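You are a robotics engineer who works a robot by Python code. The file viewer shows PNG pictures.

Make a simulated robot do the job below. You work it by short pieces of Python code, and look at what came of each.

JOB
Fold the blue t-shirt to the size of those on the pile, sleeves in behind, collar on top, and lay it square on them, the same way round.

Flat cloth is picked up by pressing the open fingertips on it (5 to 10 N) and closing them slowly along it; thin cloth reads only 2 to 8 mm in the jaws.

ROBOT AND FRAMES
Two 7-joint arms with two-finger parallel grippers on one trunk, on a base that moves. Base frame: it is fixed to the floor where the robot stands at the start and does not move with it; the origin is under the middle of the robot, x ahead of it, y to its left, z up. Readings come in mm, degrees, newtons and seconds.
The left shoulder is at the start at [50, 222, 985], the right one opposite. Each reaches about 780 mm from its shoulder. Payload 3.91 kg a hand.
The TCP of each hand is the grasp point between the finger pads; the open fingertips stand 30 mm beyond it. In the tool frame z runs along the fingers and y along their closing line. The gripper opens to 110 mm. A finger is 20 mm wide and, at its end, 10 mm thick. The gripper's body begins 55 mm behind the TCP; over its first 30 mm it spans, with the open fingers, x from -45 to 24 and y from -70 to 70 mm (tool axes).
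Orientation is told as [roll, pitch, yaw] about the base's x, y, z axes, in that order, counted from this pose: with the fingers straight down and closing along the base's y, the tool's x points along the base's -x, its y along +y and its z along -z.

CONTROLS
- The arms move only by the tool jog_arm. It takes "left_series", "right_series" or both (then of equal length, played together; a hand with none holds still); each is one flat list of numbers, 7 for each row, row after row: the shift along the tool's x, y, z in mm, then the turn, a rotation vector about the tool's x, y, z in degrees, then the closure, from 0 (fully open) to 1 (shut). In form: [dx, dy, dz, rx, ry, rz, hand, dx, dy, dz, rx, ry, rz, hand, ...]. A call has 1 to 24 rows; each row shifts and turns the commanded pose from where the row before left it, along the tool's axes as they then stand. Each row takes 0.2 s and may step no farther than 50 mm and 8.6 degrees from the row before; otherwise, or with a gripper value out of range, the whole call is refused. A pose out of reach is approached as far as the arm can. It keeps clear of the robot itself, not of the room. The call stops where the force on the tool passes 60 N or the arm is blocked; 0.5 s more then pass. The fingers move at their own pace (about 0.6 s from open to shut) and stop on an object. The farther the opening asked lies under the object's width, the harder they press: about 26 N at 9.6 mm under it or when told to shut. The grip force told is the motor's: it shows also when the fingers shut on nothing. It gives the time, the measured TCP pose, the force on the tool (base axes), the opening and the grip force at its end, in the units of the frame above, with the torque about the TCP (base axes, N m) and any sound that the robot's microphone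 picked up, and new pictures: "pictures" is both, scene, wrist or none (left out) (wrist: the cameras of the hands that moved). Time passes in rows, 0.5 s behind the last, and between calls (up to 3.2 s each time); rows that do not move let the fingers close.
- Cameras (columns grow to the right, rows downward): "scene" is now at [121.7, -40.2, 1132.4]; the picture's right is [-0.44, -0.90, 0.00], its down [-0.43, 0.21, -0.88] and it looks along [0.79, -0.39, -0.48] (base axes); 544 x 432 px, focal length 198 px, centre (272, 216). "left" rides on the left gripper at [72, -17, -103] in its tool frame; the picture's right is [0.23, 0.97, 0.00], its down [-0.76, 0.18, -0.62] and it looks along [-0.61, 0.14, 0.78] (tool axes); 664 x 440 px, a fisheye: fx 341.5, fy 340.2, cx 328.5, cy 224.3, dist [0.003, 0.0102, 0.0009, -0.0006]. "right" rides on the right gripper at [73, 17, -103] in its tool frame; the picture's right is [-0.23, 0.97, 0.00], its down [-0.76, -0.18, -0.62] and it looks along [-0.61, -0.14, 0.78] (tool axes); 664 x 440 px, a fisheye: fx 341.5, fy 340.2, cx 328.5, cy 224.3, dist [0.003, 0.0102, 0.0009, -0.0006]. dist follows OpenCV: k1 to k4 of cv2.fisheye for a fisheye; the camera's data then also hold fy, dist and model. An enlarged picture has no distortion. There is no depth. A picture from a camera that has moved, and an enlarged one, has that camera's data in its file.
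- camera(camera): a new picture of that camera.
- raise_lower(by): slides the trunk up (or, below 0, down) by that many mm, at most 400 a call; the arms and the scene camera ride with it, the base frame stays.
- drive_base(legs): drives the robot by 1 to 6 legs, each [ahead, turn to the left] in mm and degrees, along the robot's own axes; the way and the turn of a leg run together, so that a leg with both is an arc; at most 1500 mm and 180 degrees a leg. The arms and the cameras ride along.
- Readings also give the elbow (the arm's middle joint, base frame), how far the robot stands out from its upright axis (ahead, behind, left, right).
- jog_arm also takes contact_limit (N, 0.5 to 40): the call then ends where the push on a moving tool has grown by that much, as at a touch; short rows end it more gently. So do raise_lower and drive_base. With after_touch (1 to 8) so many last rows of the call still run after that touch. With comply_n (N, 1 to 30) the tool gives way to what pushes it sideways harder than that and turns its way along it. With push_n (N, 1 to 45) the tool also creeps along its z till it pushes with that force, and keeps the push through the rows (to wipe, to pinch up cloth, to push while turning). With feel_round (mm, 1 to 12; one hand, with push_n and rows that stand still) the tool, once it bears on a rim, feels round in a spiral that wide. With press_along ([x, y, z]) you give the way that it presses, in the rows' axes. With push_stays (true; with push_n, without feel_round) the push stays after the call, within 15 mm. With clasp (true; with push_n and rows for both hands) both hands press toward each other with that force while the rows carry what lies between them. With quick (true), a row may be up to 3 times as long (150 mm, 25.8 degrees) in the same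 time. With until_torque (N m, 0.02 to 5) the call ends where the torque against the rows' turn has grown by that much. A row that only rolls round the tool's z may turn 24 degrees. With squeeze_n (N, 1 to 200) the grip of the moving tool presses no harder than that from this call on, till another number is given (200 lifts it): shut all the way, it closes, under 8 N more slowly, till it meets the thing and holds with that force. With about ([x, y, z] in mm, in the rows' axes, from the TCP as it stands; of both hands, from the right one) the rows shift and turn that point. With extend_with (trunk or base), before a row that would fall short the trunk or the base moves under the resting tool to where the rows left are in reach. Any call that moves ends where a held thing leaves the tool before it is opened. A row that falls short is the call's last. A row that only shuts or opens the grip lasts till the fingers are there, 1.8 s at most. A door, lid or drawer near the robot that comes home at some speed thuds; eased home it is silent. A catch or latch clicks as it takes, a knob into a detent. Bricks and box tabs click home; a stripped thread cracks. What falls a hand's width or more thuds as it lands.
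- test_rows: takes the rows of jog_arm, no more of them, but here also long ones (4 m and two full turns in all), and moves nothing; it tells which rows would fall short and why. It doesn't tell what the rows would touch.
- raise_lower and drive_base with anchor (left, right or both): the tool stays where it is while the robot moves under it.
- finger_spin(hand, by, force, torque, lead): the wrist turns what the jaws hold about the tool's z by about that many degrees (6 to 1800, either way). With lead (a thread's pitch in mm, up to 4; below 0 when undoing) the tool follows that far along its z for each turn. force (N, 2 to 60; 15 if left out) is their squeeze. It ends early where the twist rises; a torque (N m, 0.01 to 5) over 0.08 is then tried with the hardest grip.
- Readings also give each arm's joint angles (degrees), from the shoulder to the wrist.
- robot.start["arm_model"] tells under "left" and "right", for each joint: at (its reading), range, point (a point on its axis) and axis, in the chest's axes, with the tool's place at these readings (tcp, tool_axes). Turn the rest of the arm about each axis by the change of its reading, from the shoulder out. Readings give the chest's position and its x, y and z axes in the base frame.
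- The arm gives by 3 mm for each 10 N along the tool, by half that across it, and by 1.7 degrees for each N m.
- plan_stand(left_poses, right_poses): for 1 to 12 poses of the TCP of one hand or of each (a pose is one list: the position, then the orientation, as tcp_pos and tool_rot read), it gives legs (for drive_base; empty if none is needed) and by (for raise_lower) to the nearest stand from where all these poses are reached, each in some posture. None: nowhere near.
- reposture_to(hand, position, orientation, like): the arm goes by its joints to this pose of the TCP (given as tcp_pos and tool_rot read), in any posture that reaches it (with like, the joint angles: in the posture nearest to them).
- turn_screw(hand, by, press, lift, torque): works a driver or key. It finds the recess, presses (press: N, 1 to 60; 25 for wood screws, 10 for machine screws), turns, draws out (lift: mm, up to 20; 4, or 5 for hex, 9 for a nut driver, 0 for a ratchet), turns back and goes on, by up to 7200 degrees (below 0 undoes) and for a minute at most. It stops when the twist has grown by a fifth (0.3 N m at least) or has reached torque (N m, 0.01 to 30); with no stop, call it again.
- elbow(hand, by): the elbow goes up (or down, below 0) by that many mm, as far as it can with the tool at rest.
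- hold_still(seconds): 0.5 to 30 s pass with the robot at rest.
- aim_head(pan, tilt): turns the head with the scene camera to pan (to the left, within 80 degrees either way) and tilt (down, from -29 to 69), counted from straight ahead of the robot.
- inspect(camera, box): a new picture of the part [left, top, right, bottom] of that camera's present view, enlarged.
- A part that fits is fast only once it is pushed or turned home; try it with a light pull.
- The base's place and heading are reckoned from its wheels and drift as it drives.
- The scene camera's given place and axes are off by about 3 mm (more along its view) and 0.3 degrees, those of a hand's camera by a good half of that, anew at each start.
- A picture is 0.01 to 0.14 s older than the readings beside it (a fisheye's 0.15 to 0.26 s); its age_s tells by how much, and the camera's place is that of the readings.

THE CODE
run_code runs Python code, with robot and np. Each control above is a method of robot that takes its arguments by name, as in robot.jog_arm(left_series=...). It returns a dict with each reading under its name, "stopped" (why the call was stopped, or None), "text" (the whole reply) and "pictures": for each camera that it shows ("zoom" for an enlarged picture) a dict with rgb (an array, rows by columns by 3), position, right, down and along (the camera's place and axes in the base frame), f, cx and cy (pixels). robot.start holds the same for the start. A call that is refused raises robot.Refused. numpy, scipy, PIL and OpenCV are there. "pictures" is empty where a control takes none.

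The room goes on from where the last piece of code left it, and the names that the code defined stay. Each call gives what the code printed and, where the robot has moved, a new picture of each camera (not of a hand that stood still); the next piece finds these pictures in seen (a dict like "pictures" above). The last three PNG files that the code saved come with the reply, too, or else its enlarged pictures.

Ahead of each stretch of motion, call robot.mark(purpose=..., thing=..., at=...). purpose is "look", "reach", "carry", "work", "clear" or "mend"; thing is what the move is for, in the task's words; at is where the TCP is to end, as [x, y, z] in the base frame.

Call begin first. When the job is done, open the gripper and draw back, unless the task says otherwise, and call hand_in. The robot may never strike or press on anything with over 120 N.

Request:
begin()

```text
The code runs in /workdir/runs/start0.
clock: 0.0
left_tcp_pos: [336.0, 59.9, 1129.3]
left_tool_rot: [-0.1, -0.1, 0.1]
left_contact_force: [0.0, 0.0, 0.0]
left_wrist_torque: [0.0, 0.0, 0.0]
left_grip_width: 109.9
left_finger_force: 0.0
left_joint angles: [154.3, 17.2, -111.9, 81.8, -30.8, 101.8, -121.3]
left_elbow: [182.0, 292.0, 1243.0]
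right_tcp_pos: [345.8, -208.1, 1032.6]
right_tool_rot: [0.0, -0.1, 0.0]
right_contact_force: [0.0, 0.0, 0.0]
right_wrist_torque: [0.0, 0.0, 0.0]
right_grip_width: 109.9
right_finger_force: 0.1
right_joint angles: [150.9, 46.6, -118.2, 107.2, -47.5, 97.8, -126.8]
right_elbow: [164.0, -426.0, 1170.0]
trunk travel left (down, up): [-227.0, 256.0]
robot x, y, heading: [0.5, 3.3, -0.0]
stands out: [390.0, 290.0, 360.0, 500.0]
chest position: [0.0, 0.0, 984.8]
chest axes: [[1.0, 0.0, 0.0], [0.0, 1.0, 0.0], [0.0, 0.0, 1.0]]
head pan, tilt: [-26.2, 28.5]
at 0 s; pictures: scene, right, left
```

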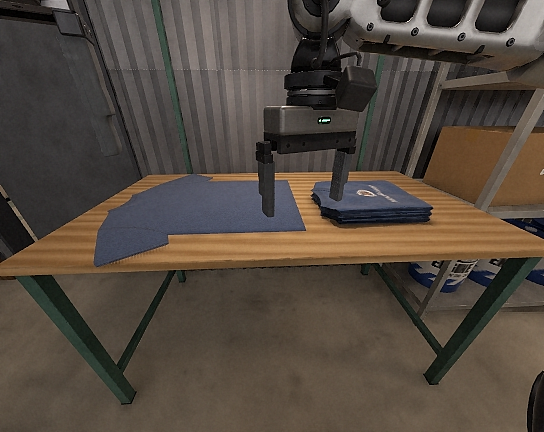

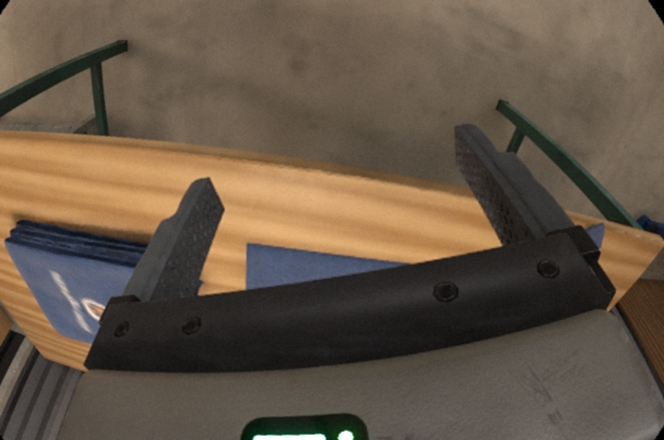

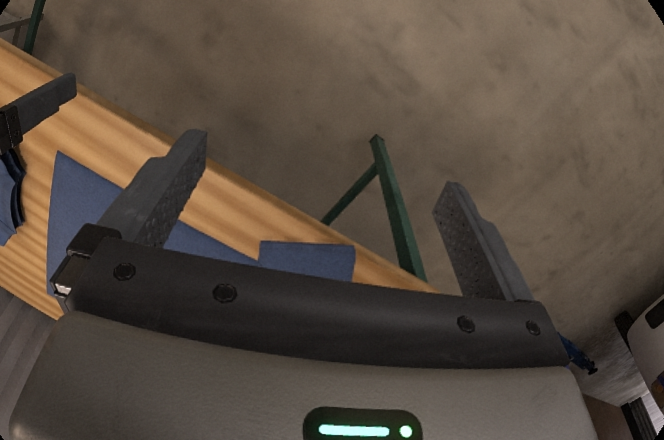

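```python
print(robot.start.keys())
print(robot.start['text'])
for k,v in robot.start['pictures'].items():
    print(k,{a:b for a,b in v.items() if a!='rgb'})
print(robot.start['arm_model'])
r=robot.inspect(camera='scene',box=[80,140,320,290])
r2=robot.inspect(camera='scene',box=[290,160,450,250])
print(r['text']); print({a:b for a,b in r['pictures']['zoom'].items() if a!='rgb'}, r['pictures']['zoom']['rgb'].shape)
```

```text
dict_keys(['stopped', 'text', 'clock', 'left_tcp_pos', 'left_tool_rot', 'left_contact_force', 'left_wrist_torque', 'left_grip_width', 'left_finger_force', 'left_joint angles', 'left_elbow', 'right_tcp_pos', 'right_tool_rot', 'right_contact_force', 'right_wrist_torque', 'right_grip_width', 'right_finger_force', 'right_joint angles', 'right_elbow', 'trunk travel left (down, up)', 'robot x, y, heading', 'stands out', 'chest position', 'chest axes', 'head pan, tilt', 'pictures', 'arm_model'])
clock: 0.0
left_tcp_pos: [336.0, 59.9, 1129.3]
left_tool_rot: [-0.1, -0.1, 0.1]
left_contact_force: [0.0, 0.0, 0.0]
left_wrist_torque: [0.0, 0.0, 0.0]
left_grip_width: 109.9
left_finger_force: 0.0
left_joint angles: [154.3, 17.2, -111.9, 81.8, -30.8, 101.8, -121.3]
left_elbow: [182.0, 292.0, 1243.0]
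right_tcp_pos: [345.8, -208.1, 1032.6]
right_tool_rot: [0.0, -0.1, 0.0]
right_contact_force: [0.0, 0.0, 0.0]
right_wrist_torque: [0.0, 0.0, 0.0]
right_grip_width: 109.9
right_finger_force: 0.1
right_joint angles: [150.9, 46.6, -118.2, 107.2, -47.5, 97.8, -126.8]
right_elbow: [164.0, -426.0, 1170.0]
trunk travel left (down, up): [-227.0, 256.0]
robot x, y, heading: [0.5, 3.3, -0.0]
stands out: [390.0, 290.0, 360.0, 500.0]
chest position: [0.0, 0.0, 984.8]
chest axes: [[1.0, 0.0, 0.0], [0.0, 1.0, 0.0], [0.0, 0.0, 1.0]]
head pan, tilt: [-26.2, 28.5]
scene {'position': array([ 121.7,  -40.2, 1132.4]), 'right': array([-0.4411, -0.8974,  0.    ]), 'down': array([-0.4276,  0.2102, -0.8792]), 'along': array([ 0.789 , -0.3878, -0.4765]), 'f': 198.4, 'cx': 272.0, 'cy': 216.0, 'age_s': 0.021}
right {'position': array([ 272.3, -190. , 1137.4]), 'right': array([0.2275, 0.9738, 0.0011]), 'down': array([ 0.7611, -0.1785,  0.6236]), 'along': array([ 0.6075, -0.1411, -0.7817]), 'f': 341.5, 'cx': 328.5, 'cy': 224.3, 'fy': 340.2, 'dist': array([ 0.003 ,  0.0102,  0.0009, -0.0006]), 'model': 'fisheye', 'age_s': 0.204}
left {'position': array([ 265.1,   44.8, 1233.6]), 'right': array([-2.284e-01,  9.736e-01, -8.000e-04]), 'down': array([0.7607, 0.179 , 0.624 ]), 'along': array([ 0.6076,  0.1419, -0.7815]), 'f': 341.5, 'cx': 328.5, 'cy': 224.3, 'fy': 340.2, 'dist': array([ 0.003 ,  0.0102,  0.0009, -0.0006]), 'model': 'fisheye', 'age_s': 0.174}
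{'left': {'at': [154.34, 17.18, -111.89, 81.81, -30.85, 101.84, -121.27], 'range': [[-66.0, 170.0], [-23.0, 147.0], [-147.0, 147.0], [2.0, 144.0], [-164.0, 164.0], [-115.0, 115.0], [-172.0, 172.0]], 'point': [[50.0, 157.8, 0.0], [50.0, 222.2, 0.0], [86.9, 248.6, 76.9], [182.2, 292.4, 258.0], [236.0, 223.8, 293.9], [335.7, 60.2, 334.5], [335.8, 60.1, 279.5]], 'axis': [[0.0, -1.0, 0.0], [-0.9014, 0.0, 0.4331], [-0.4137, -0.2954, -0.8611], [0.7887, 0.3562, -0.5011], [-0.5091, 0.8354, -0.2073], [0.8539, 0.5205, 0.0006], [-0.0017, 0.0016, 1.0]], 'slides': [False, False, False, False, False, False, False], 'tcp': [336.0, 59.9, 144.5], 'tool_axes': [[-1.0, -0.0016, -0.0017], [-0.0016, 1.0, -0.0016], [0.0017, -0.0016, -1.0]]}, 'right': {'at': [150.87, 46.61, -118.22, 107.25, -47.46, 97.79, -126.77], 'range': [[-66.0, 170.0], [-23.0, 147.0], [-147.0, 147.0], [2.0, 144.0], [-164.0, 164.0], [-115.0, 115.0], [-172.0, 172.0]], 'point': [[50.0, -157.8, 0.0], [50.0, -222.2, 0.0], [79.9, -287.1, 53.6], [164.0, -426.4, 185.2], [229.4, -363.6, 211.1], [345.5, -208.1, 237.8], [345.6, -208.1, 182.8]], 'axis': [[0.0, -1.0, 0.0], [0.8735, 0.0, -0.4869], [0.3345, -0.7267, 0.6], [-0.6023, 0.3249, 0.7292], [0.593, 0.7936, 0.1363], [-0.8009, 0.5987, -0.0011], [0.0014, 0.0001, -1.0]], 'slides': [False, False, False, False, False, False, False], 'tcp': [345.8, -208.1, 47.8], 'tool_axes': [[-1.0, 0.0002, -0.0014], [0.0002, 1.0, 0.0001], [0.0014, 0.0001, -1.0]]}}
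2.27 times; it has an f, cx and cy of its own
{'position': array([ 121.7,  -40.2, 1132.4]), 'right': array([-0.4411, -0.8974,  0.    ]), 'down': array([-0.4276,  0.2102, -0.8792]), 'along': array([ 0.789 , -0.3878, -0.4765]), 'f': 449.7, 'cx': 435.2, 'cy': 218.3, 'age_s': 0.021} (432, 544, 3)
at 0 s; pictures: 002_zoom.png, 003_zoom.png
```

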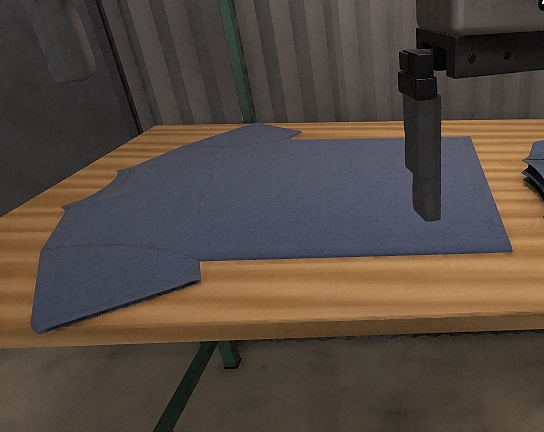

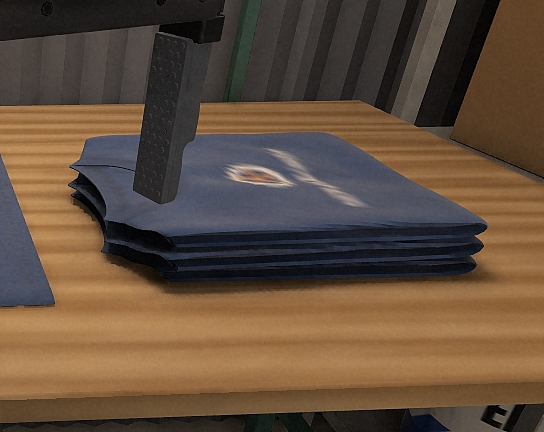

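```python
import cv2
from PIL import Image
from scipy.spatial.transform import Rotation as Rot
def ray(c,u,v):
    if c.get('model')=='fisheye':
        K=np.array([[c['f'],0,c['cx']],[0,c['fy'],c['cy']],[0,0,1.]])
        p=cv2.fisheye.undistortPoints(np.array([[[u,v]]],float),K,np.array(c['dist'],float))[0,0]
    else:
        p=[(u-c['cx'])/c['f'],(v-c['cy'])/c['f']]
    d=np.array(c['right'])*p[0]+np.array(c['down'])*p[1]+np.array(c['along'])
    return np.array(c['position'],float),d/np.linalg.norm(d)
def onz(c,u,v,z):
    o,d=ray(c,u,v); return o+d*(z-o[2])/d[2]
def tri(obs):
    A=np.zeros((3,3));b=np.zeros(3);rs=[]
    for c,u,v in obs:
        o,d=ray(c,u,v);M=np.eye(3)-np.outer(d,d);A+=M;b+=M@o;rs.append((o,M))
    p=np.linalg.solve(A,b)
    return p.round(1),[round(float(np.linalg.norm(M@(p-o))),1) for o,M in rs]
def proj(c,P):
    P=np.asarray(P,float);sh=P.shape[:-1];Q=P.reshape(-1,3)-np.array(c['position'])
    x=Q@np.array(c['right']);y=Q@np.array(c['down']);z=Q@np.array(c['along'])
    if c.get('model')=='fisheye':
        r=np.hypot(x,y);th=np.arctan2(r,z);k=c['dist']
        td=th*(1+k[0]*th**2+k[1]*th**4+k[2]*th**6+k[3]*th**8)
        u=c['cx']+c['f']*td*x/np.maximum(r,1e-9);v=c['cy']+c['fy']*td*y/np.maximum(r,1e-9)
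        bad=th>1.4
    else:
        u=c['cx']+c['f']*x/z;v=c['cy']+c['f']*y/z;bad=z<=0
    u[bad]=-1e4;v[bad]=-1e4
    return np.stack([u,v],-1).reshape(*sh,2)
S0=robot.start['pictures']
Z={}
for n,(cam,box) in dict(s1=('scene',[85,215,185,280]),s2=('scene',[270,195,345,250]),r1=('right',[200,200,300,280]),l1=('left',[20,120,130,200]),l2=('left',[240,210,380,300])).items():
    Z[n]=robot.inspect(camera=cam,box=box)['pictures']['zoom']
    print(n,Z[n]['rgb'].shape)
def mosaic(ims,name,cols=2):
    h=max(i.shape[0] for i in ims);w=max(i.shape[1] for i in ims)
    rows=(len(ims)+cols-1)//cols
    M=np.zeros((h*rows,w*cols,3),np.uint8)
    for k,i in enumerate(ims):
        M[(k//cols)*h:(k//cols)*h+i.shape[0],(k%cols)*w:(k%cols)*w+i.shape[1]]=i
    Image.fromarray(M).save(name)
mosaic([Z['s1']['rgb'],Z['s2']['rgb']],'a.png')
mosaic([Z['r1']['rgb'],Z['l1']['rgb']],'b.png')
mosaic([Z['l2']['rgb']],'c.png',1)
```

```text
s1 (432, 544, 3)
s2 (432, 544, 3)
r1 (664, 664, 3)
l1 (664, 664, 3)
l2 (664, 664, 3)
at 0 s; pictures: a.png, b.png, c.png
```

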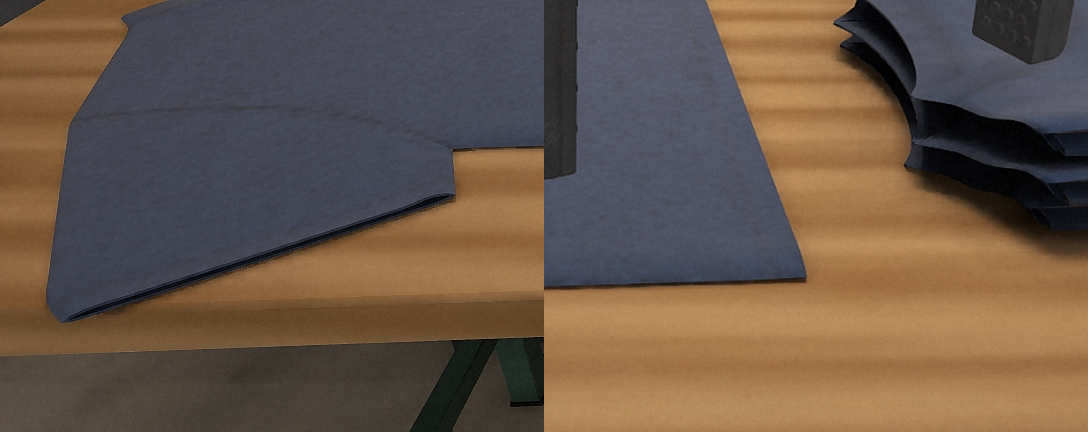

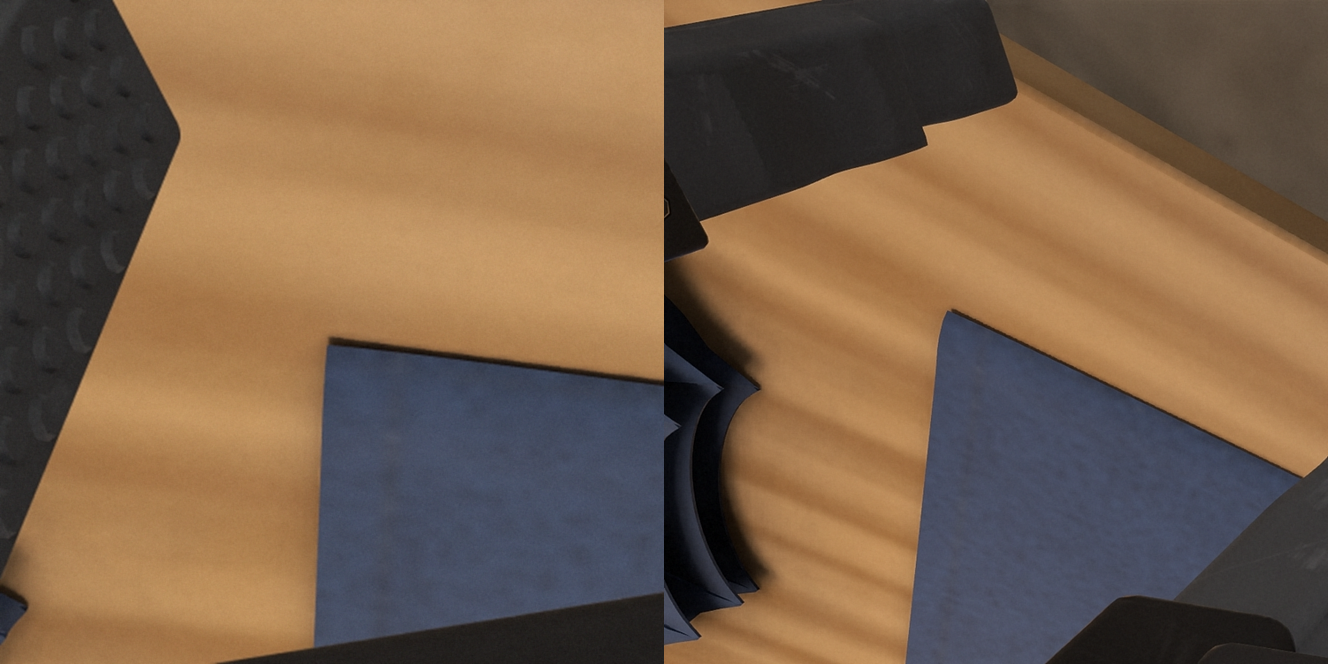

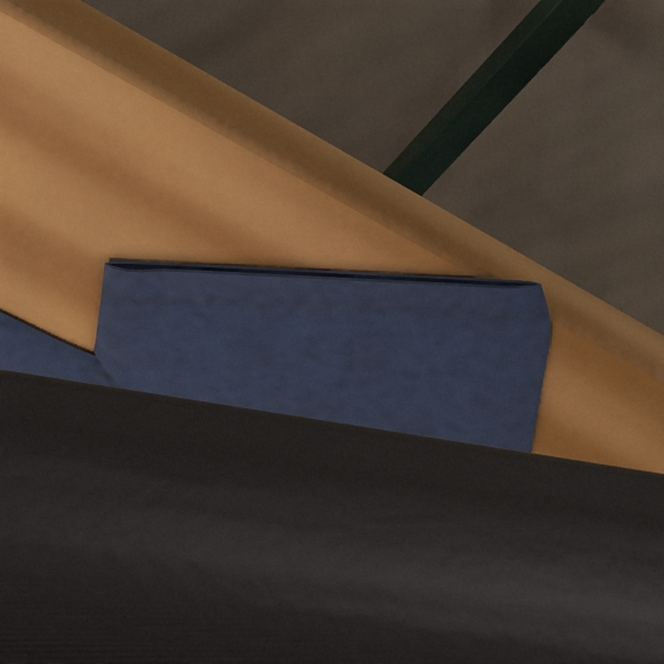

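```python
print('hem',tri([(Z['s2'],805-544,278),(Z['r1'],330,343),(Z['l1'],949-664,312)]))
print('sleeve in',tri([(Z['s1'],454,195),(Z['l2'],106,264)]))
print('armpit',tri([(Z['s1'],453,150),(Z['l2'],95,354)]))
print('sleeve out',tri([(Z['s1'],64,320),(Z['l2'],541,285)]))
```

```text
hem (array([ 551.4, -371.5,  790.8]), [0.9, 3.4, 4.2])
sleeve in (array([673.8,  20.4, 789.3]), [2.8, 2.8])
armpit (array([726.2,  20.7, 786. ]), [2.3, 2.3])
sleeve out (array([647.5, 183. , 788.7]), [2.0, 2.0])
at 0 s; pictures: none, as the robot has not moved
```

```python
ZT=787.
def topview(cams,z,x0,x1,y0,y1,s=1.0,grid=100,frame=None):
    # picture: up = +x, left = +y ; optional frame=(origin2,angle_deg)
    xs=np.arange(x1,x0,-1/s);ys=np.arange(y1,y0,-1/s)
    X,Y=np.meshgrid(xs,ys,indexing='ij')
    if frame is not None:
        o,a=frame;ca,sa=np.cos(np.radians(a)),np.sin(np.radians(a))
        X,Y=o[0]+ca*X-sa*Y,o[1]+sa*X+ca*Y
    P=np.stack([X,Y,np.full_like(X,z)],-1)
    out=np.zeros((*X.shape,3),np.uint8)
    for c in cams:
        uv=proj(c,P).astype(np.float32);h,w=c['rgb'].shape[:2]
        ok=(uv[...,0]>=0)&(uv[...,0]<=w-1)&(uv[...,1]>=0)&(uv[...,1]<=h-1)
        im=cv2.remap(np.ascontiguousarray(c['rgb']),uv[...,0],uv[...,1],cv2.INTER_LINEAR)
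        out[ok]=im[ok]
    if grid:
        ov=out.copy()
        for x in np.arange(np.ceil(x0/grid)*grid,x1,grid):
            r=int(round((x1-x)*s));cv2.line(ov,(0,r),(out.shape[1],r),(255,255,255),1);cv2.putText(out,'%d'%x,(2,r-2),0,0.4,(255,255,0),1);cv2.putText(ov,'%d'%x,(2,r-2),0,0.4,(255,255,0),1)
        for y in np.arange(np.ceil(y0/grid)*grid,y1,grid):
            q=int(round((y1-y)*s));cv2.line(ov,(q,0),(q,out.shape[0]),(255,255,255),1);cv2.putText(out,'%d'%y,(q+2,12),0,0.4,(255,255,0),1);cv2.putText(ov,'%d'%y,(q+2,12),0,0.4,(255,255,0),1)
        out=cv2.addWeighted(out,0.7,ov,0.3,0)
    return out
def scene_tiles(box,n=(4,2)):
    l,t,r,b=box;cs=[robot.camera(camera='scene')['pictures']['scene']]
    w=(r-l)/n[0];h=(b-t)/n[1]
    for i in range(n[0]):
        for j in range(n[1]):
            bx=[max(0,int(l+i*w-2)),max(0,int(t+j*h-2)),min(544,int(l+(i+1)*w+2)),min(432,int(t+(j+1)*h+2))]
            cs.append(robot.inspect(camera='scene',box=bx)['pictures']['zoom'])
    return cs
T0=scene_tiles([80,160,450,285],(4,2))
Image.fromarray(topview(T0,ZT,200,1500,-1100,400,0.8)).save('a.png')
```

```text
at 0 s; pictures: a.png
```

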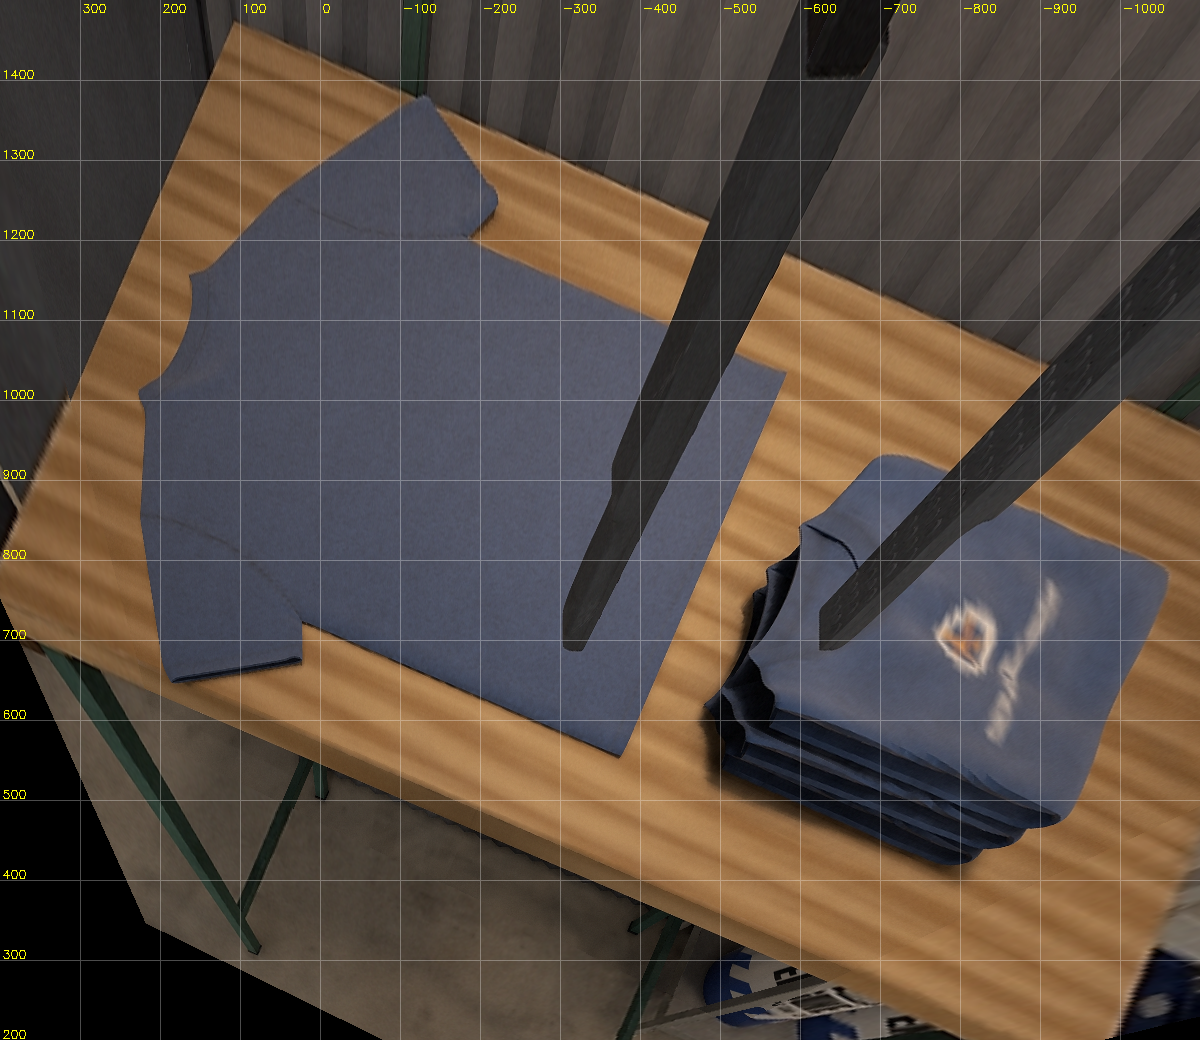

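```python
ANG=-23.3
FR=((0,0),ANG)
Image.fromarray(topview(T0,ZT,400,1400,-800,800,0.85,frame=FR)).save('a.png')
P=[robot.inspect(camera='scene',box=b)['pictures']['zoom'] for b in ([305,170,375,230],[365,170,440,230])]
mosaic([cv2.resize(p['rgb'],None,fx=1.4,fy=1.4,interpolation=cv2.INTER_CUBIC) for p in P],'b.png')
Pr=robot.inspect(camera='right',box=[0,200,160,350])['pictures']['zoom']
Pl=robot.inspect(camera='left',box=[0,130,80,260])['pictures']['zoom']
mosaic([Pr['rgb'],Pl['rgb']],'c.png')
```

```text
at 0 s; pictures: a.png, b.png, c.png
```

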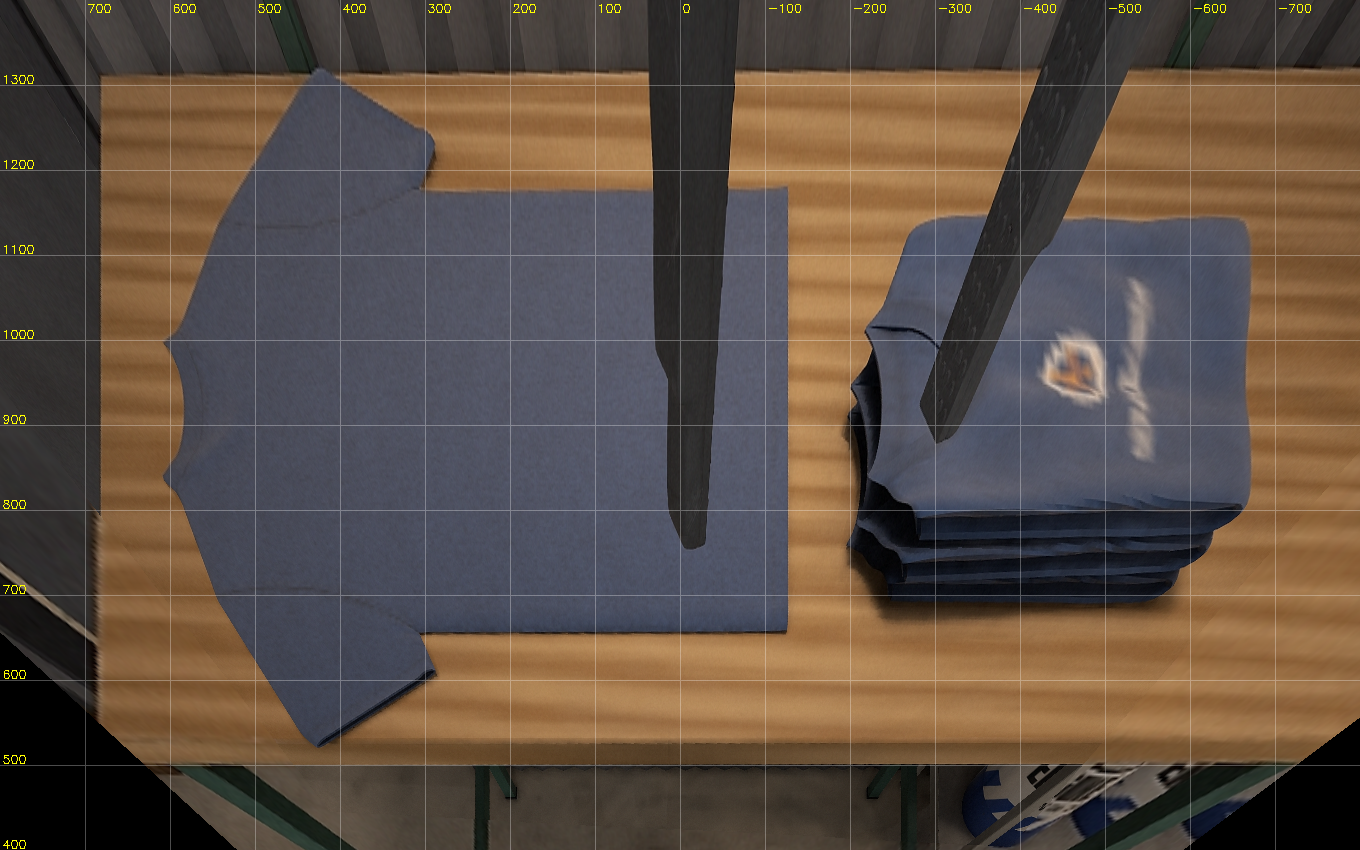

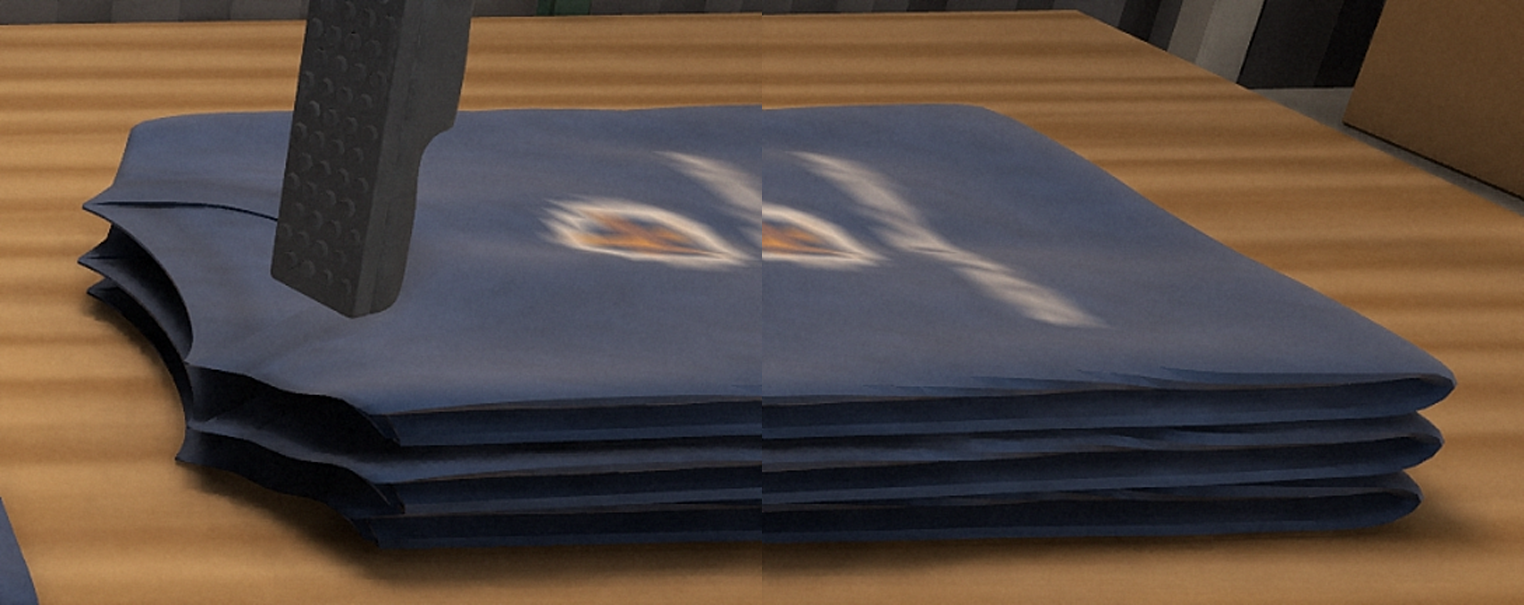

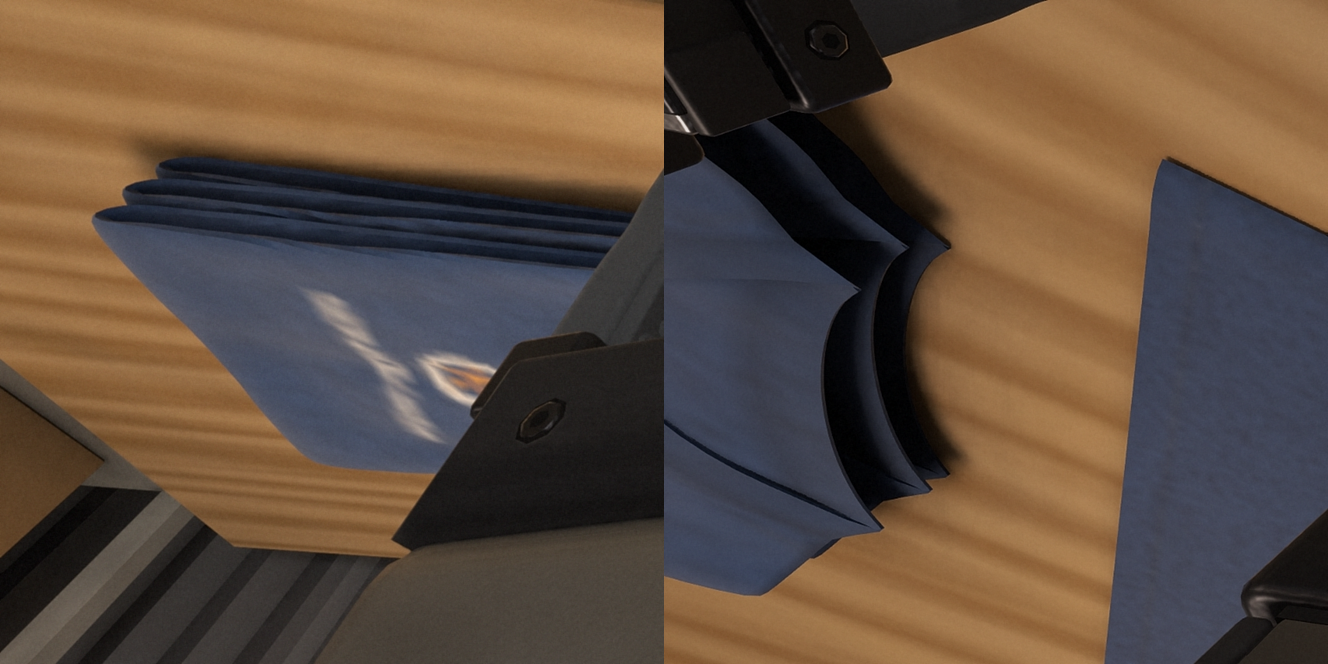

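```python
def toT(p):
    p=np.asarray(p,float);a=np.radians(ANG);c,s=np.cos(a),np.sin(a)
    return np.array([c*p[0]+s*p[1],-s*p[0]+c*p[1],*p[2:]])
def toB(p):
    p=np.asarray(p,float);a=np.radians(ANG);c,s=np.cos(a),np.sin(a)
    return np.array([c*p[0]-s*p[1],s*p[0]+c*p[1],*p[2:]])
for n,o in dict(neck_near=[(Pl,860-664,289),(P[0],188/1.4,362/1.4)],neck_far=[(Pl,882-664,528),(P[0],84/1.4,207/1.4)],
  neck_far2=[(Pl,931-664,490),(P[0],79/1.4,261/1.4)],neck_far3=[(Pl,948-664,474),(P[0],87/1.4,292/1.4)],neck_near3=[(Pl,950-664,247),(P[0],176/1.4,460/1.4)],
  fold=[(Pr,93,218),(P[1],(1455-762)/1.4,380/1.4)],fold3=[(Pr,156,170),(P[1],(1422-762)/1.4,500/1.4)]).items():
    p,e=tri(o);print(n,toT(p).round(1),e)
Image.fromarray(topview(T0,837,600,1100,-700,-100,1.6,grid=50,frame=FR)).save('a.png')
```

```text
neck_near [ 758.7 -195.7  826.6] [0.5, 0.5]
neck_far [ 912.  -193.1  826.6] [1.3, 1.3]
neck_far2 [ 903.1 -191.   805.7] [1.2, 1.2]
neck_far3 [ 917.1 -199.6  785.4] [1.6, 1.6]
neck_near3 [ 764.1 -198.1  784.7] [1.2, 1.2]
fold [ 675.5 -538.3  852.2] [1.4, 1.4]
fold3 [ 681.3 -551.3  804.7] [2.0, 2.0]
at 0 s; pictures: a.png
```

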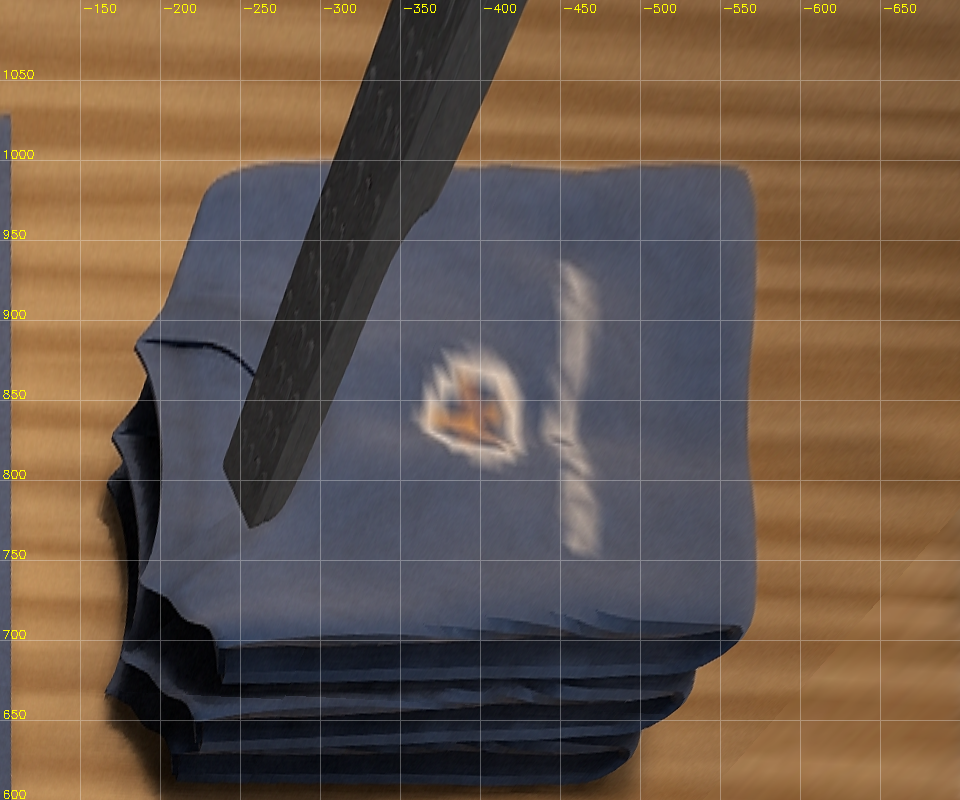

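```python
R0=np.diag([-1.,1,-1])
def rpy2R(o): return Rot.from_euler('xyz',o,degrees=True).as_matrix()@R0
def R2rpy(R): return Rot.from_matrix(R@R0.T).as_euler('xyz',degrees=True)
def ori(yawT,tilt=0,roll=0):
    # yawT: about z in table frame; tilt>0: fingers point ahead (along the hand's yaw direction)
    return Rot.from_euler('z',ANG+yawT,degrees=True).as_matrix()@Rot.from_euler('y',-tilt,degrees=True).as_matrix()@Rot.from_euler('x',roll,degrees=True).as_matrix()@R0
def pose(pT,R): return [*map(float,toB(pT)),*map(float,R2rpy(R))]
def standT(r):
    x,y,h=0.5,3.3,0.
    for d,t in r['legs']:
        if abs(t)<1e-6: x+=d*np.cos(np.radians(h));y+=d*np.sin(np.radians(h))
        else:
            rr=d/np.radians(t);x+=rr*(np.sin(np.radians(h+t))-np.sin(np.radians(h)));y+=-rr*(np.cos(np.radians(h+t))-np.cos(np.radians(h)));h+=t
    return toT([x,y]).round(),round(h-ANG,1)
for aL,aR,t in [(560,675,0),(1000,900,0),(1080,960,40),(1280,1160,40)]:
    try:
        r=robot.plan_stand(left_poses=[pose([aL,420,817],ori(0,t))],right_poses=[pose([aR,-105,817],ori(0,t))])
        print(aL,aR,t,r['text'],r.keys())
        if r.get('legs'): print(standT(r))
    except Exception as e: print('ex',e)
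```

```text
560 675 0 legs: [[225.0, 0.0]]
by: 0.0 dict_keys(['stopped', 'text', 'legs', 'by', 'pictures'])
(array([206.,  92.]), 23.3)
1000 900 0 legs: [[450.0, 0.0], [0.0, -30.0]]
by: -100.0 dict_keys(['stopped', 'text', 'legs', 'by', 'pictures'])
(array([412., 181.]), -6.7)
1080 960 40 legs: [[450.0, 0.0], [0.0, -30.0]]
by: -100.0 dict_keys(['stopped', 'text', 'legs', 'by', 'pictures'])
(array([412., 181.]), -6.7)
1280 1160 40 legs: None
by: None dict_keys(['stopped', 'text', 'legs', 'by', 'pictures'])
at 0 s; pictures: scene
```

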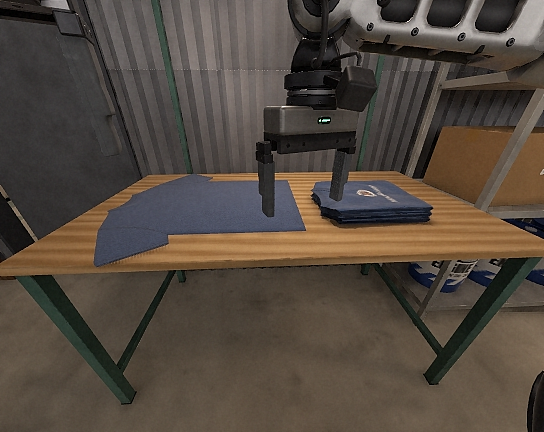

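```python
robot.mark(purpose='look',thing='the room between base and table',at=[345.8,-208.1,1032.6])
r=robot.aim_head(pan=0,tilt=58)
print(r['text'])
c=r['pictures']['scene'];print({a:b for a,b in c.items() if a!='rgb'})
Image.fromarray(cv2.resize(c['rgb'],None,fx=2,fy=2,interpolation=cv2.INTER_CUBIC)).save('a.png')
```

```text
clock: 1.2
left_tcp_pos: [336.0, 59.9, 1129.3]
left_tool_rot: [-0.1, -0.1, 0.1]
left_contact_force: [0.0, 0.0, 0.0]
left_wrist_torque: [0.0, 0.0, 0.0]
left_grip_width: 109.9
left_finger_force: 0.0
left_joint angles: [154.3, 17.2, -111.9, 81.8, -30.8, 101.8, -121.3]
left_elbow: [182.0, 292.0, 1243.0]
right_tcp_pos: [345.8, -208.2, 1032.6]
right_tool_rot: [0.0, -0.1, 0.0]
right_contact_force: [0.1, -0.1, -0.1]
right_wrist_torque: [0.03, 0.01, 0.01]
right_grip_width: 109.9
right_finger_force: 0.1
right_joint angles: [150.9, 46.6, -118.2, 107.2, -47.5, 97.8, -126.8]
right_elbow: [164.0, -426.0, 1170.0]
trunk travel left (down, up): [-227.0, 256.0]
robot x, y, heading: [0.5, 3.3, -0.0]
stands out: [390.0, 290.0, 360.0, 500.0]
chest position: [0.0, 0.0, 984.8]
chest axes: [[1.0, 0.0, 0.0], [0.0, 1.0, 0.0], [0.0, 0.0, 1.0]]
head pan, tilt: [-8.9, 48.2]
cut short: leg 1
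{'position': array([ 117.7,  -12.1, 1102.9]), 'right': array([-0.1542, -0.988 ,  0.    ]), 'down': array([-0.7362,  0.1149, -0.6669]), 'along': array([ 0.659 , -0.1029, -0.7451]), 'f': 198.4, 'cx': 272.0, 'cy': 216.0, 'age_s': 0.021}
at 1 s; pictures: scene, a.png
```

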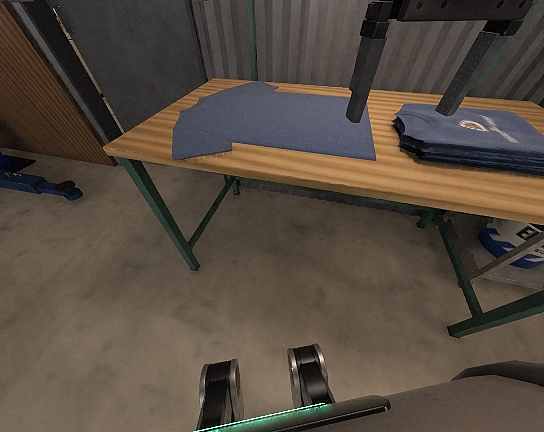

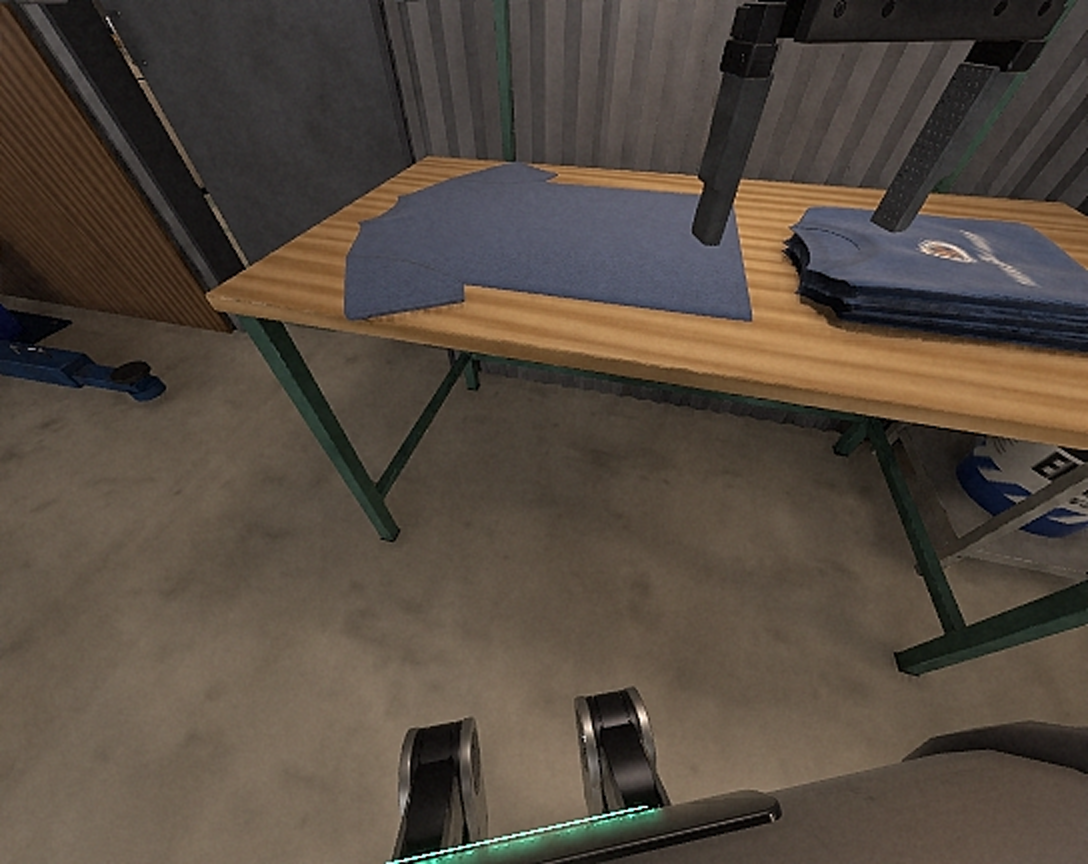

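```python
c1=c
r=robot.camera(camera='scene');print(r['text'])
c2=r['pictures']['scene'];print({a:b for a,b in c2.items() if a!='rgb'})
K1=robot.inspect(camera='scene',box=[185,325,345,432])['pictures']['zoom']
Image.fromarray(cv2.resize(K1['rgb'],None,fx=2,fy=2,interpolation=cv2.INTER_CUBIC)).save('a.png')
for u,v in [(220,360),(303,345),(200,380),(325,360),(270,416)]:
    print((u,v),[onz(c2,u,v,z).round() for z in (300,500,700,900)])
```

```text
taken
{'position': array([ 117.7,  -12.1, 1102.9]), 'right': array([-0.1542, -0.988 ,  0.    ]), 'down': array([-0.7362,  0.1149, -0.6669]), 'along': array([ 0.659 , -0.1029, -0.7451]), 'f': 198.4, 'cx': 272.0, 'cy': 216.0, 'age_s': 0.021}
(220, 360) [array([226., 144., 300.]), array([199., 105., 500.]), array([172.,  66., 700.]), array([145.,  27., 900.])]
(303, 345) [array([ 224., -136.,  300.]), array([ 198., -105.,  500.]), array([171., -75., 700.]), array([145., -44., 900.])]
(200, 380) [array([184., 205., 300.]), array([167., 151., 500.]), array([151.,  97., 700.]), array([134.,  43., 900.])]
(325, 360) [array([ 172., -197.,  300.]), array([ 159., -151.,  500.]), array([ 145., -105.,  700.]), array([131., -59., 900.])]
(270, 416) [array([ 71.,   1., 300.]), array([ 83.,  -2., 500.]), array([ 95.,  -6., 700.]), array([106.,  -9., 900.])]
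at 1 s; pictures: a.png
```

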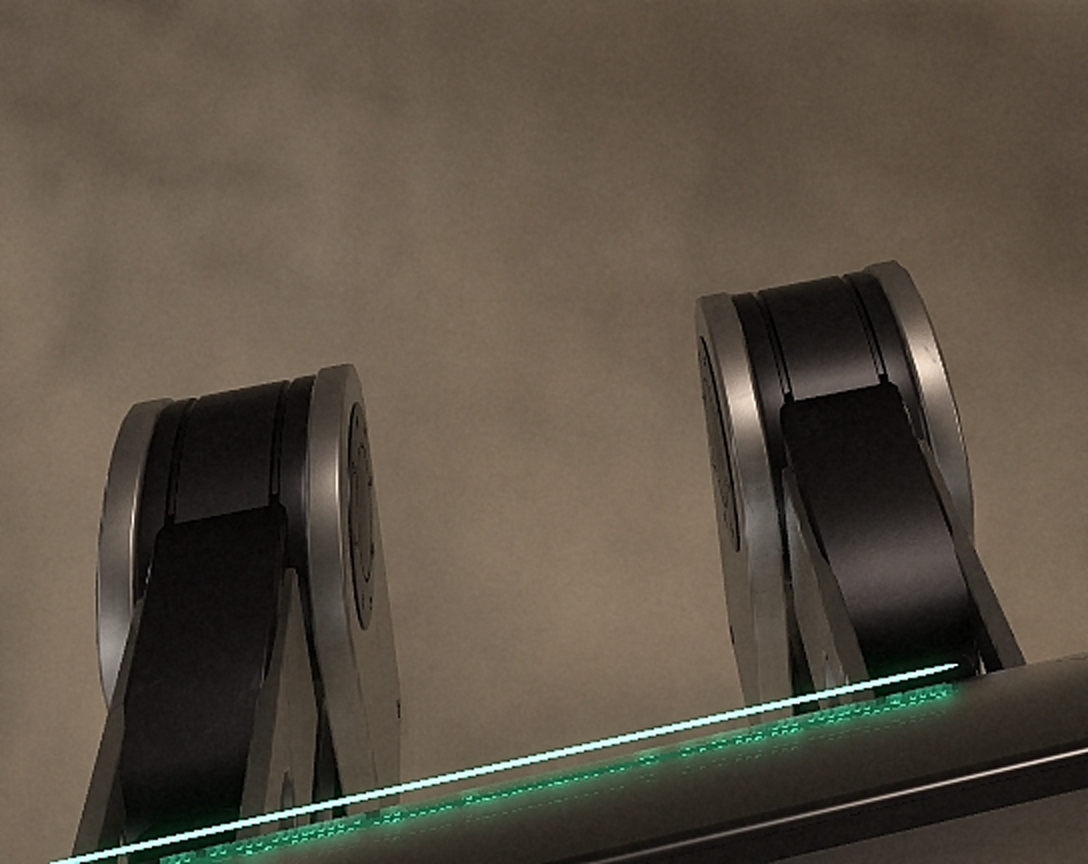

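```python
from scipy.optimize import least_squares
AM=robot.start['arm_model']
def rotm(ax,t):
    K=np.array([[0,-ax[2],ax[1]],[ax[2],0,-ax[0]],[-ax[1],ax[0],0]])
    return np.eye(3)+np.sin(t)*K+(1-np.cos(t))*K@K
MOD={h:dict(at=np.array(m['at']),rng=np.array(m['range']),pt=np.array(m['point']),ax=np.array(m['axis'])/np.linalg.norm(m['axis'],axis=1)[:,None],tcp=np.array(m['tcp']),R=np.array(m['tool_axes']).T) for h,m in AM.items()}
def fk(h,q,full=False):
    m=MOD[h];R=np.eye(3);t=np.zeros(3);pts=[]
    for i in range(7):
        pts.append(R@m['pt'][i]+t)
        Ri=rotm(m['ax'][i],np.radians(q[i]-m['at'][i]));ti=m['pt'][i]-Ri@m['pt'][i]
        t=R@ti+t;R=R@Ri
    if full: return R@m['tcp']+t,R@m['R'],np.array(pts)
    return R@m['tcp']+t,R@m['R']
def ik(h,p,R,q0,w=0.02):
    m=MOD[h];lo=m['rng'][:,0]+3;hi=m['rng'][:,1]-3
    q0=np.clip(q0,lo+.01,hi-.01)
    def f(q):
        pp,RR=fk(h,q)
        return np.r_[pp-p,Rot.from_matrix(RR@R.T).as_rotvec()*200,w*(q-q0)]
    s=least_squares(f,q0,bounds=(lo,hi),max_nfev=60)
    return s.x,np.linalg.norm(s.fun[:6])
def chest_pose(pT,RB,stand):
    # stand=(a,b,heading in table frame,chest z)
    Rz=Rot.from_euler('z',ANG+stand[2],degrees=True).as_matrix()
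    o=toB([stand[0],stand[1],stand[3]])
    return Rz.T@(toB(pT)-o),Rz.T@RB
def tip2tcp(pT,RB):
    return np.array(pT,float)-30*toT(RB[:,2])
def chk(h,lst,stand,q=None,pr=True):
    q=MOD[h]['at'].copy() if q is None else q;worst=0
    for pT,RB in lst:
        p,R=chest_pose(tip2tcp(pT,RB),RB,stand);q,e=ik(h,p,R,q);worst=max(worst,e)
        if pr: print(h,np.round(pT),'err %.1f'%e,q.round(),'elbow',fk(h,q,True)[2][3].round())
    return worst
def oriT(yaw,tilt=0,tdir=0):
    # fingers down with yaw (table frame), then tilted so the fingers point toward direction tdir (0 = +a, 90 = +b)
    ax=Rot.from_euler('z',ANG+tdir,degrees=True).apply([0,-1,0])
    return Rot.from_rotvec(ax*np.radians(tilt)).as_matrix()@ori(yaw)
print(toT(oriT(0,30)[:,2]))
for yawL in (0,-90,90):
  for st in [(200,160,0,1200),(230,160,0,1150)]:
    print('yaw',yawL,st)
    chk('left',[([575,410,787],oriT(yawL)),([400,410,830],oriT(yawL)),([560,410,960],oriT(yawL,-10)),([740,410,800],oriT(yawL,-30))],st)
    chk('right',[([680,-105,787],oriT(-yawL)),([500,-105,830],oriT(-yawL)),([560,-105,860],oriT(-yawL,-10)),([635,-105,800],oriT(-yawL,-30))],st)
```

```text
[ 0.5        0.        -0.8660254]
yaw 0 (200, 160, 0, 1200)
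left [575 410 787] err 0.0 [  99.   43. -144.  107.  -99.   43. -115.] elbow [275. 417.  20.]
left [400 410 830] err 15.8 [  96.   68. -144.  141. -127.   60.  -98.] elbow [176. 493.  -3.]
left [560 410 960] err 0.0 [ 111.   57. -120.  115.  -77.   80. -128.] elbow [218. 463.  53.]
left [740 410 800] err 39.7 [  71.   12.  -90.   21.  -90.   93. -169.] elbow [329. 266. -96.]
right [ 680 -105  787] err 0.0 [  93.   36. -135.   80.  -78.   48. -141.] elbow [ 300. -385.   -2.]
right [ 500 -105  830] err 0.0 [ 102.   62. -140.  128. -111.   56. -110.] elbow [ 202. -478.   18.]
right [ 560 -105  860] err 0.0 [ 102.   54. -130.  109.  -84.   65. -130.] elbow [ 238. -452.   27.]
right [ 635 -105  800] err 0.0 [  80.   28. -120.   54.  -64.   85. -160.] elbow [ 314. -348.  -57.]
yaw 0 (230, 160, 0, 1150)
left [575 410 787] err 0.0 [ 108.   50. -144.  120. -101.   50. -112.] elbow [244. 444.  46.]
left [400 410 830] err 57.8 [ 106.   73. -144.  141. -107.   64. -112.] elbow [151. 503.  13.]
left [560 410 960] err 0.0 [ 123.   60. -124.  122.  -70.   84. -126.] elbow [192. 472.  80.]
left [740 410 800] err 9.3 [  74.   15.  -89.   25.  -89.  103. -169.] elbow [332. 279. -79.]
right [ 680 -105  787] err 0.0 [ 102.   42. -137.   94.  -82.   51. -135.] elbow [ 277. -413.   34.]
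right [ 500 -105  830] err 0.0 [ 113.   70. -142.  138. -108.   65. -111.] elbow [ 160. -498.   30.]
right [ 560 -105  860] err 0.0 [ 112.   59. -132.  120.  -82.   71. -127.] elbow [ 207. -471.   50.]
right [ 635 -105  800] err 0.0 [  90.   36. -124.   73.  -63.   84. -152.] elbow [ 299. -386.  -10.]
yaw -90 (200, 160, 0, 1200)
left [575 410 787] err 53.9 [  96.   41. -144.  116. -128.   48. -169.] elbow [282. 409.   8.]
left [400 410 830] err 32.3 [  92.   55. -144.  141. -133.   63. -169.] elbow [231. 459.  -9.]
left [560 410 960] err 103.4 [ 127.   40. -144.  135.  -99.   59. -169.] elbow [247. 404. 130.]
left [740 410 800] err 195.1 [  97.   27. -144.   92. -111.   38. -169.] elbow [321. 347.  15.]
right [ 680 -105  787] err 86.2 [  95.   36. -144.  101. -129.   39. -169.] elbow [ 298. -388.    7.]
right [ 500 -105  830] err 49.0 [ 100.   51. -144.  133. -129.   60. -169.] elbow [ 246. -446.   20.]
right [ 560 -105  860] err 91.3 [ 108.   42. -144.  126. -114.   57. -169.] elbow [ 272. -413.   56.]
right [ 635 -105  800] err 162.3 [  98.   33. -144.  106. -109.   47. -169.] elbow [ 306. -374.   21.]
yaw -90 (230, 160, 0, 1150)
left [575 410 787] err 53.5 [ 104.   45. -144.  128. -124.   55. -169.] elbow [268. 423.  38.]
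left [400 410 830] err 73.6 [ 101.   47. -144.  141. -114.   64. -169.] elbow [262. 431.  24.]
left [560 410 960] err 101.2 [  79.   52.  -70.  134.  -84.  112. -169.] elbow [244. 447. -31.]
left [740 410 800] err 189.2 [ 105.   29. -144.  101. -105.   44. -169.] elbow [312. 356.  51.]
right [ 680 -105  787] err 85.9 [ 104.   39. -144.  112. -124.   47. -169.] elbow [ 285. -402.   41.]
right [ 500 -105  830] err 51.8 [ 109.   51. -144.  141. -120.   65. -169.] elbow [ 240. -447.   48.]
right [ 560 -105  860] err 90.5 [ 118.   44. -144.  136. -107.   62. -169.] elbow [ 254. -421.   88.]
right [ 635 -105  800] err 157.1 [ 106.   35. -144.  116. -103.   53. -169.] elbow [ 295. -383.   54.]
yaw 90 (200, 160, 0, 1200)
left [575 410 787] err 0.0 [  95.   47. -137.  107. -102.   48.  -26.] elbow [264. 430.   4.]
left [400 410 830] err 15.8 [  96.   68. -144.  141. -127.   60.   -8.] elbow [176. 493.  -3.]
left [560 410 960] err 0.0 [ 111.   57. -120.  115.  -77.   80.  -38.] elbow [218. 463.  53.]
left [740 410 800] err 35.8 [  73.    6. -116.    8.  -64.   92.  -89.] elbow [332. 235. -97.]
right [ 680 -105  787] err 0.0 [  97.   32. -144.   80.  -70.   42.  -53.] elbow [ 309. -369.   15.]
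right [ 500 -105  830] err 0.0 [ 105.   60. -144.  128. -111.   54.  -19.] elbow [ 208. -474.   27.]
right [ 560 -105  860] err 0.0 [ 104.   52. -133.  109.  -83.   63.  -40.] elbow [ 241. -449.   34.]
right [ 635 -105  800] err 0.0 [  81.   28. -122.   54.  -62.   84.  -70.] elbow [ 316. -346.  -53.]
yaw 90 (230, 160, 0, 1150)
left [575 410 787] err 0.0 [ 103.   54. -138.  120. -102.   54.  -23.] elbow [235. 454.  29.]
left [400 410 830] err 57.8 [ 106.   73. -144.  141. -107.   64.  -22.] elbow [151. 503.  13.]
left [560 410 960] err 0.0 [ 123.   60. -124.  122.  -70.   84.  -36.] elbow [192. 472.  80.]
left [740 410 800] err 4.1 [  76.    6. -117.    8.  -63.  102.  -89.] elbow [337. 237. -79.]
right [ 680 -105  787] err 0.0 [ 106.   39. -143.   94.  -77.   47.  -46.] elbow [ 284. -400.   51.]
right [ 500 -105  830] err 0.0 [ 115.   69. -144.  138. -108.   64.  -21.] elbow [ 162. -497.   34.]
right [ 560 -105  860] err 0.0 [ 114.   59. -134.  120.  -82.   70.  -37.] elbow [ 208. -469.   54.]
right [ 635 -105  800] err 0.0 [  91.   36. -125.   73.  -62.   83.  -62.] elbow [ 300. -384.   -8.]
at 1 s; pictures: none, as the robot has not moved
```

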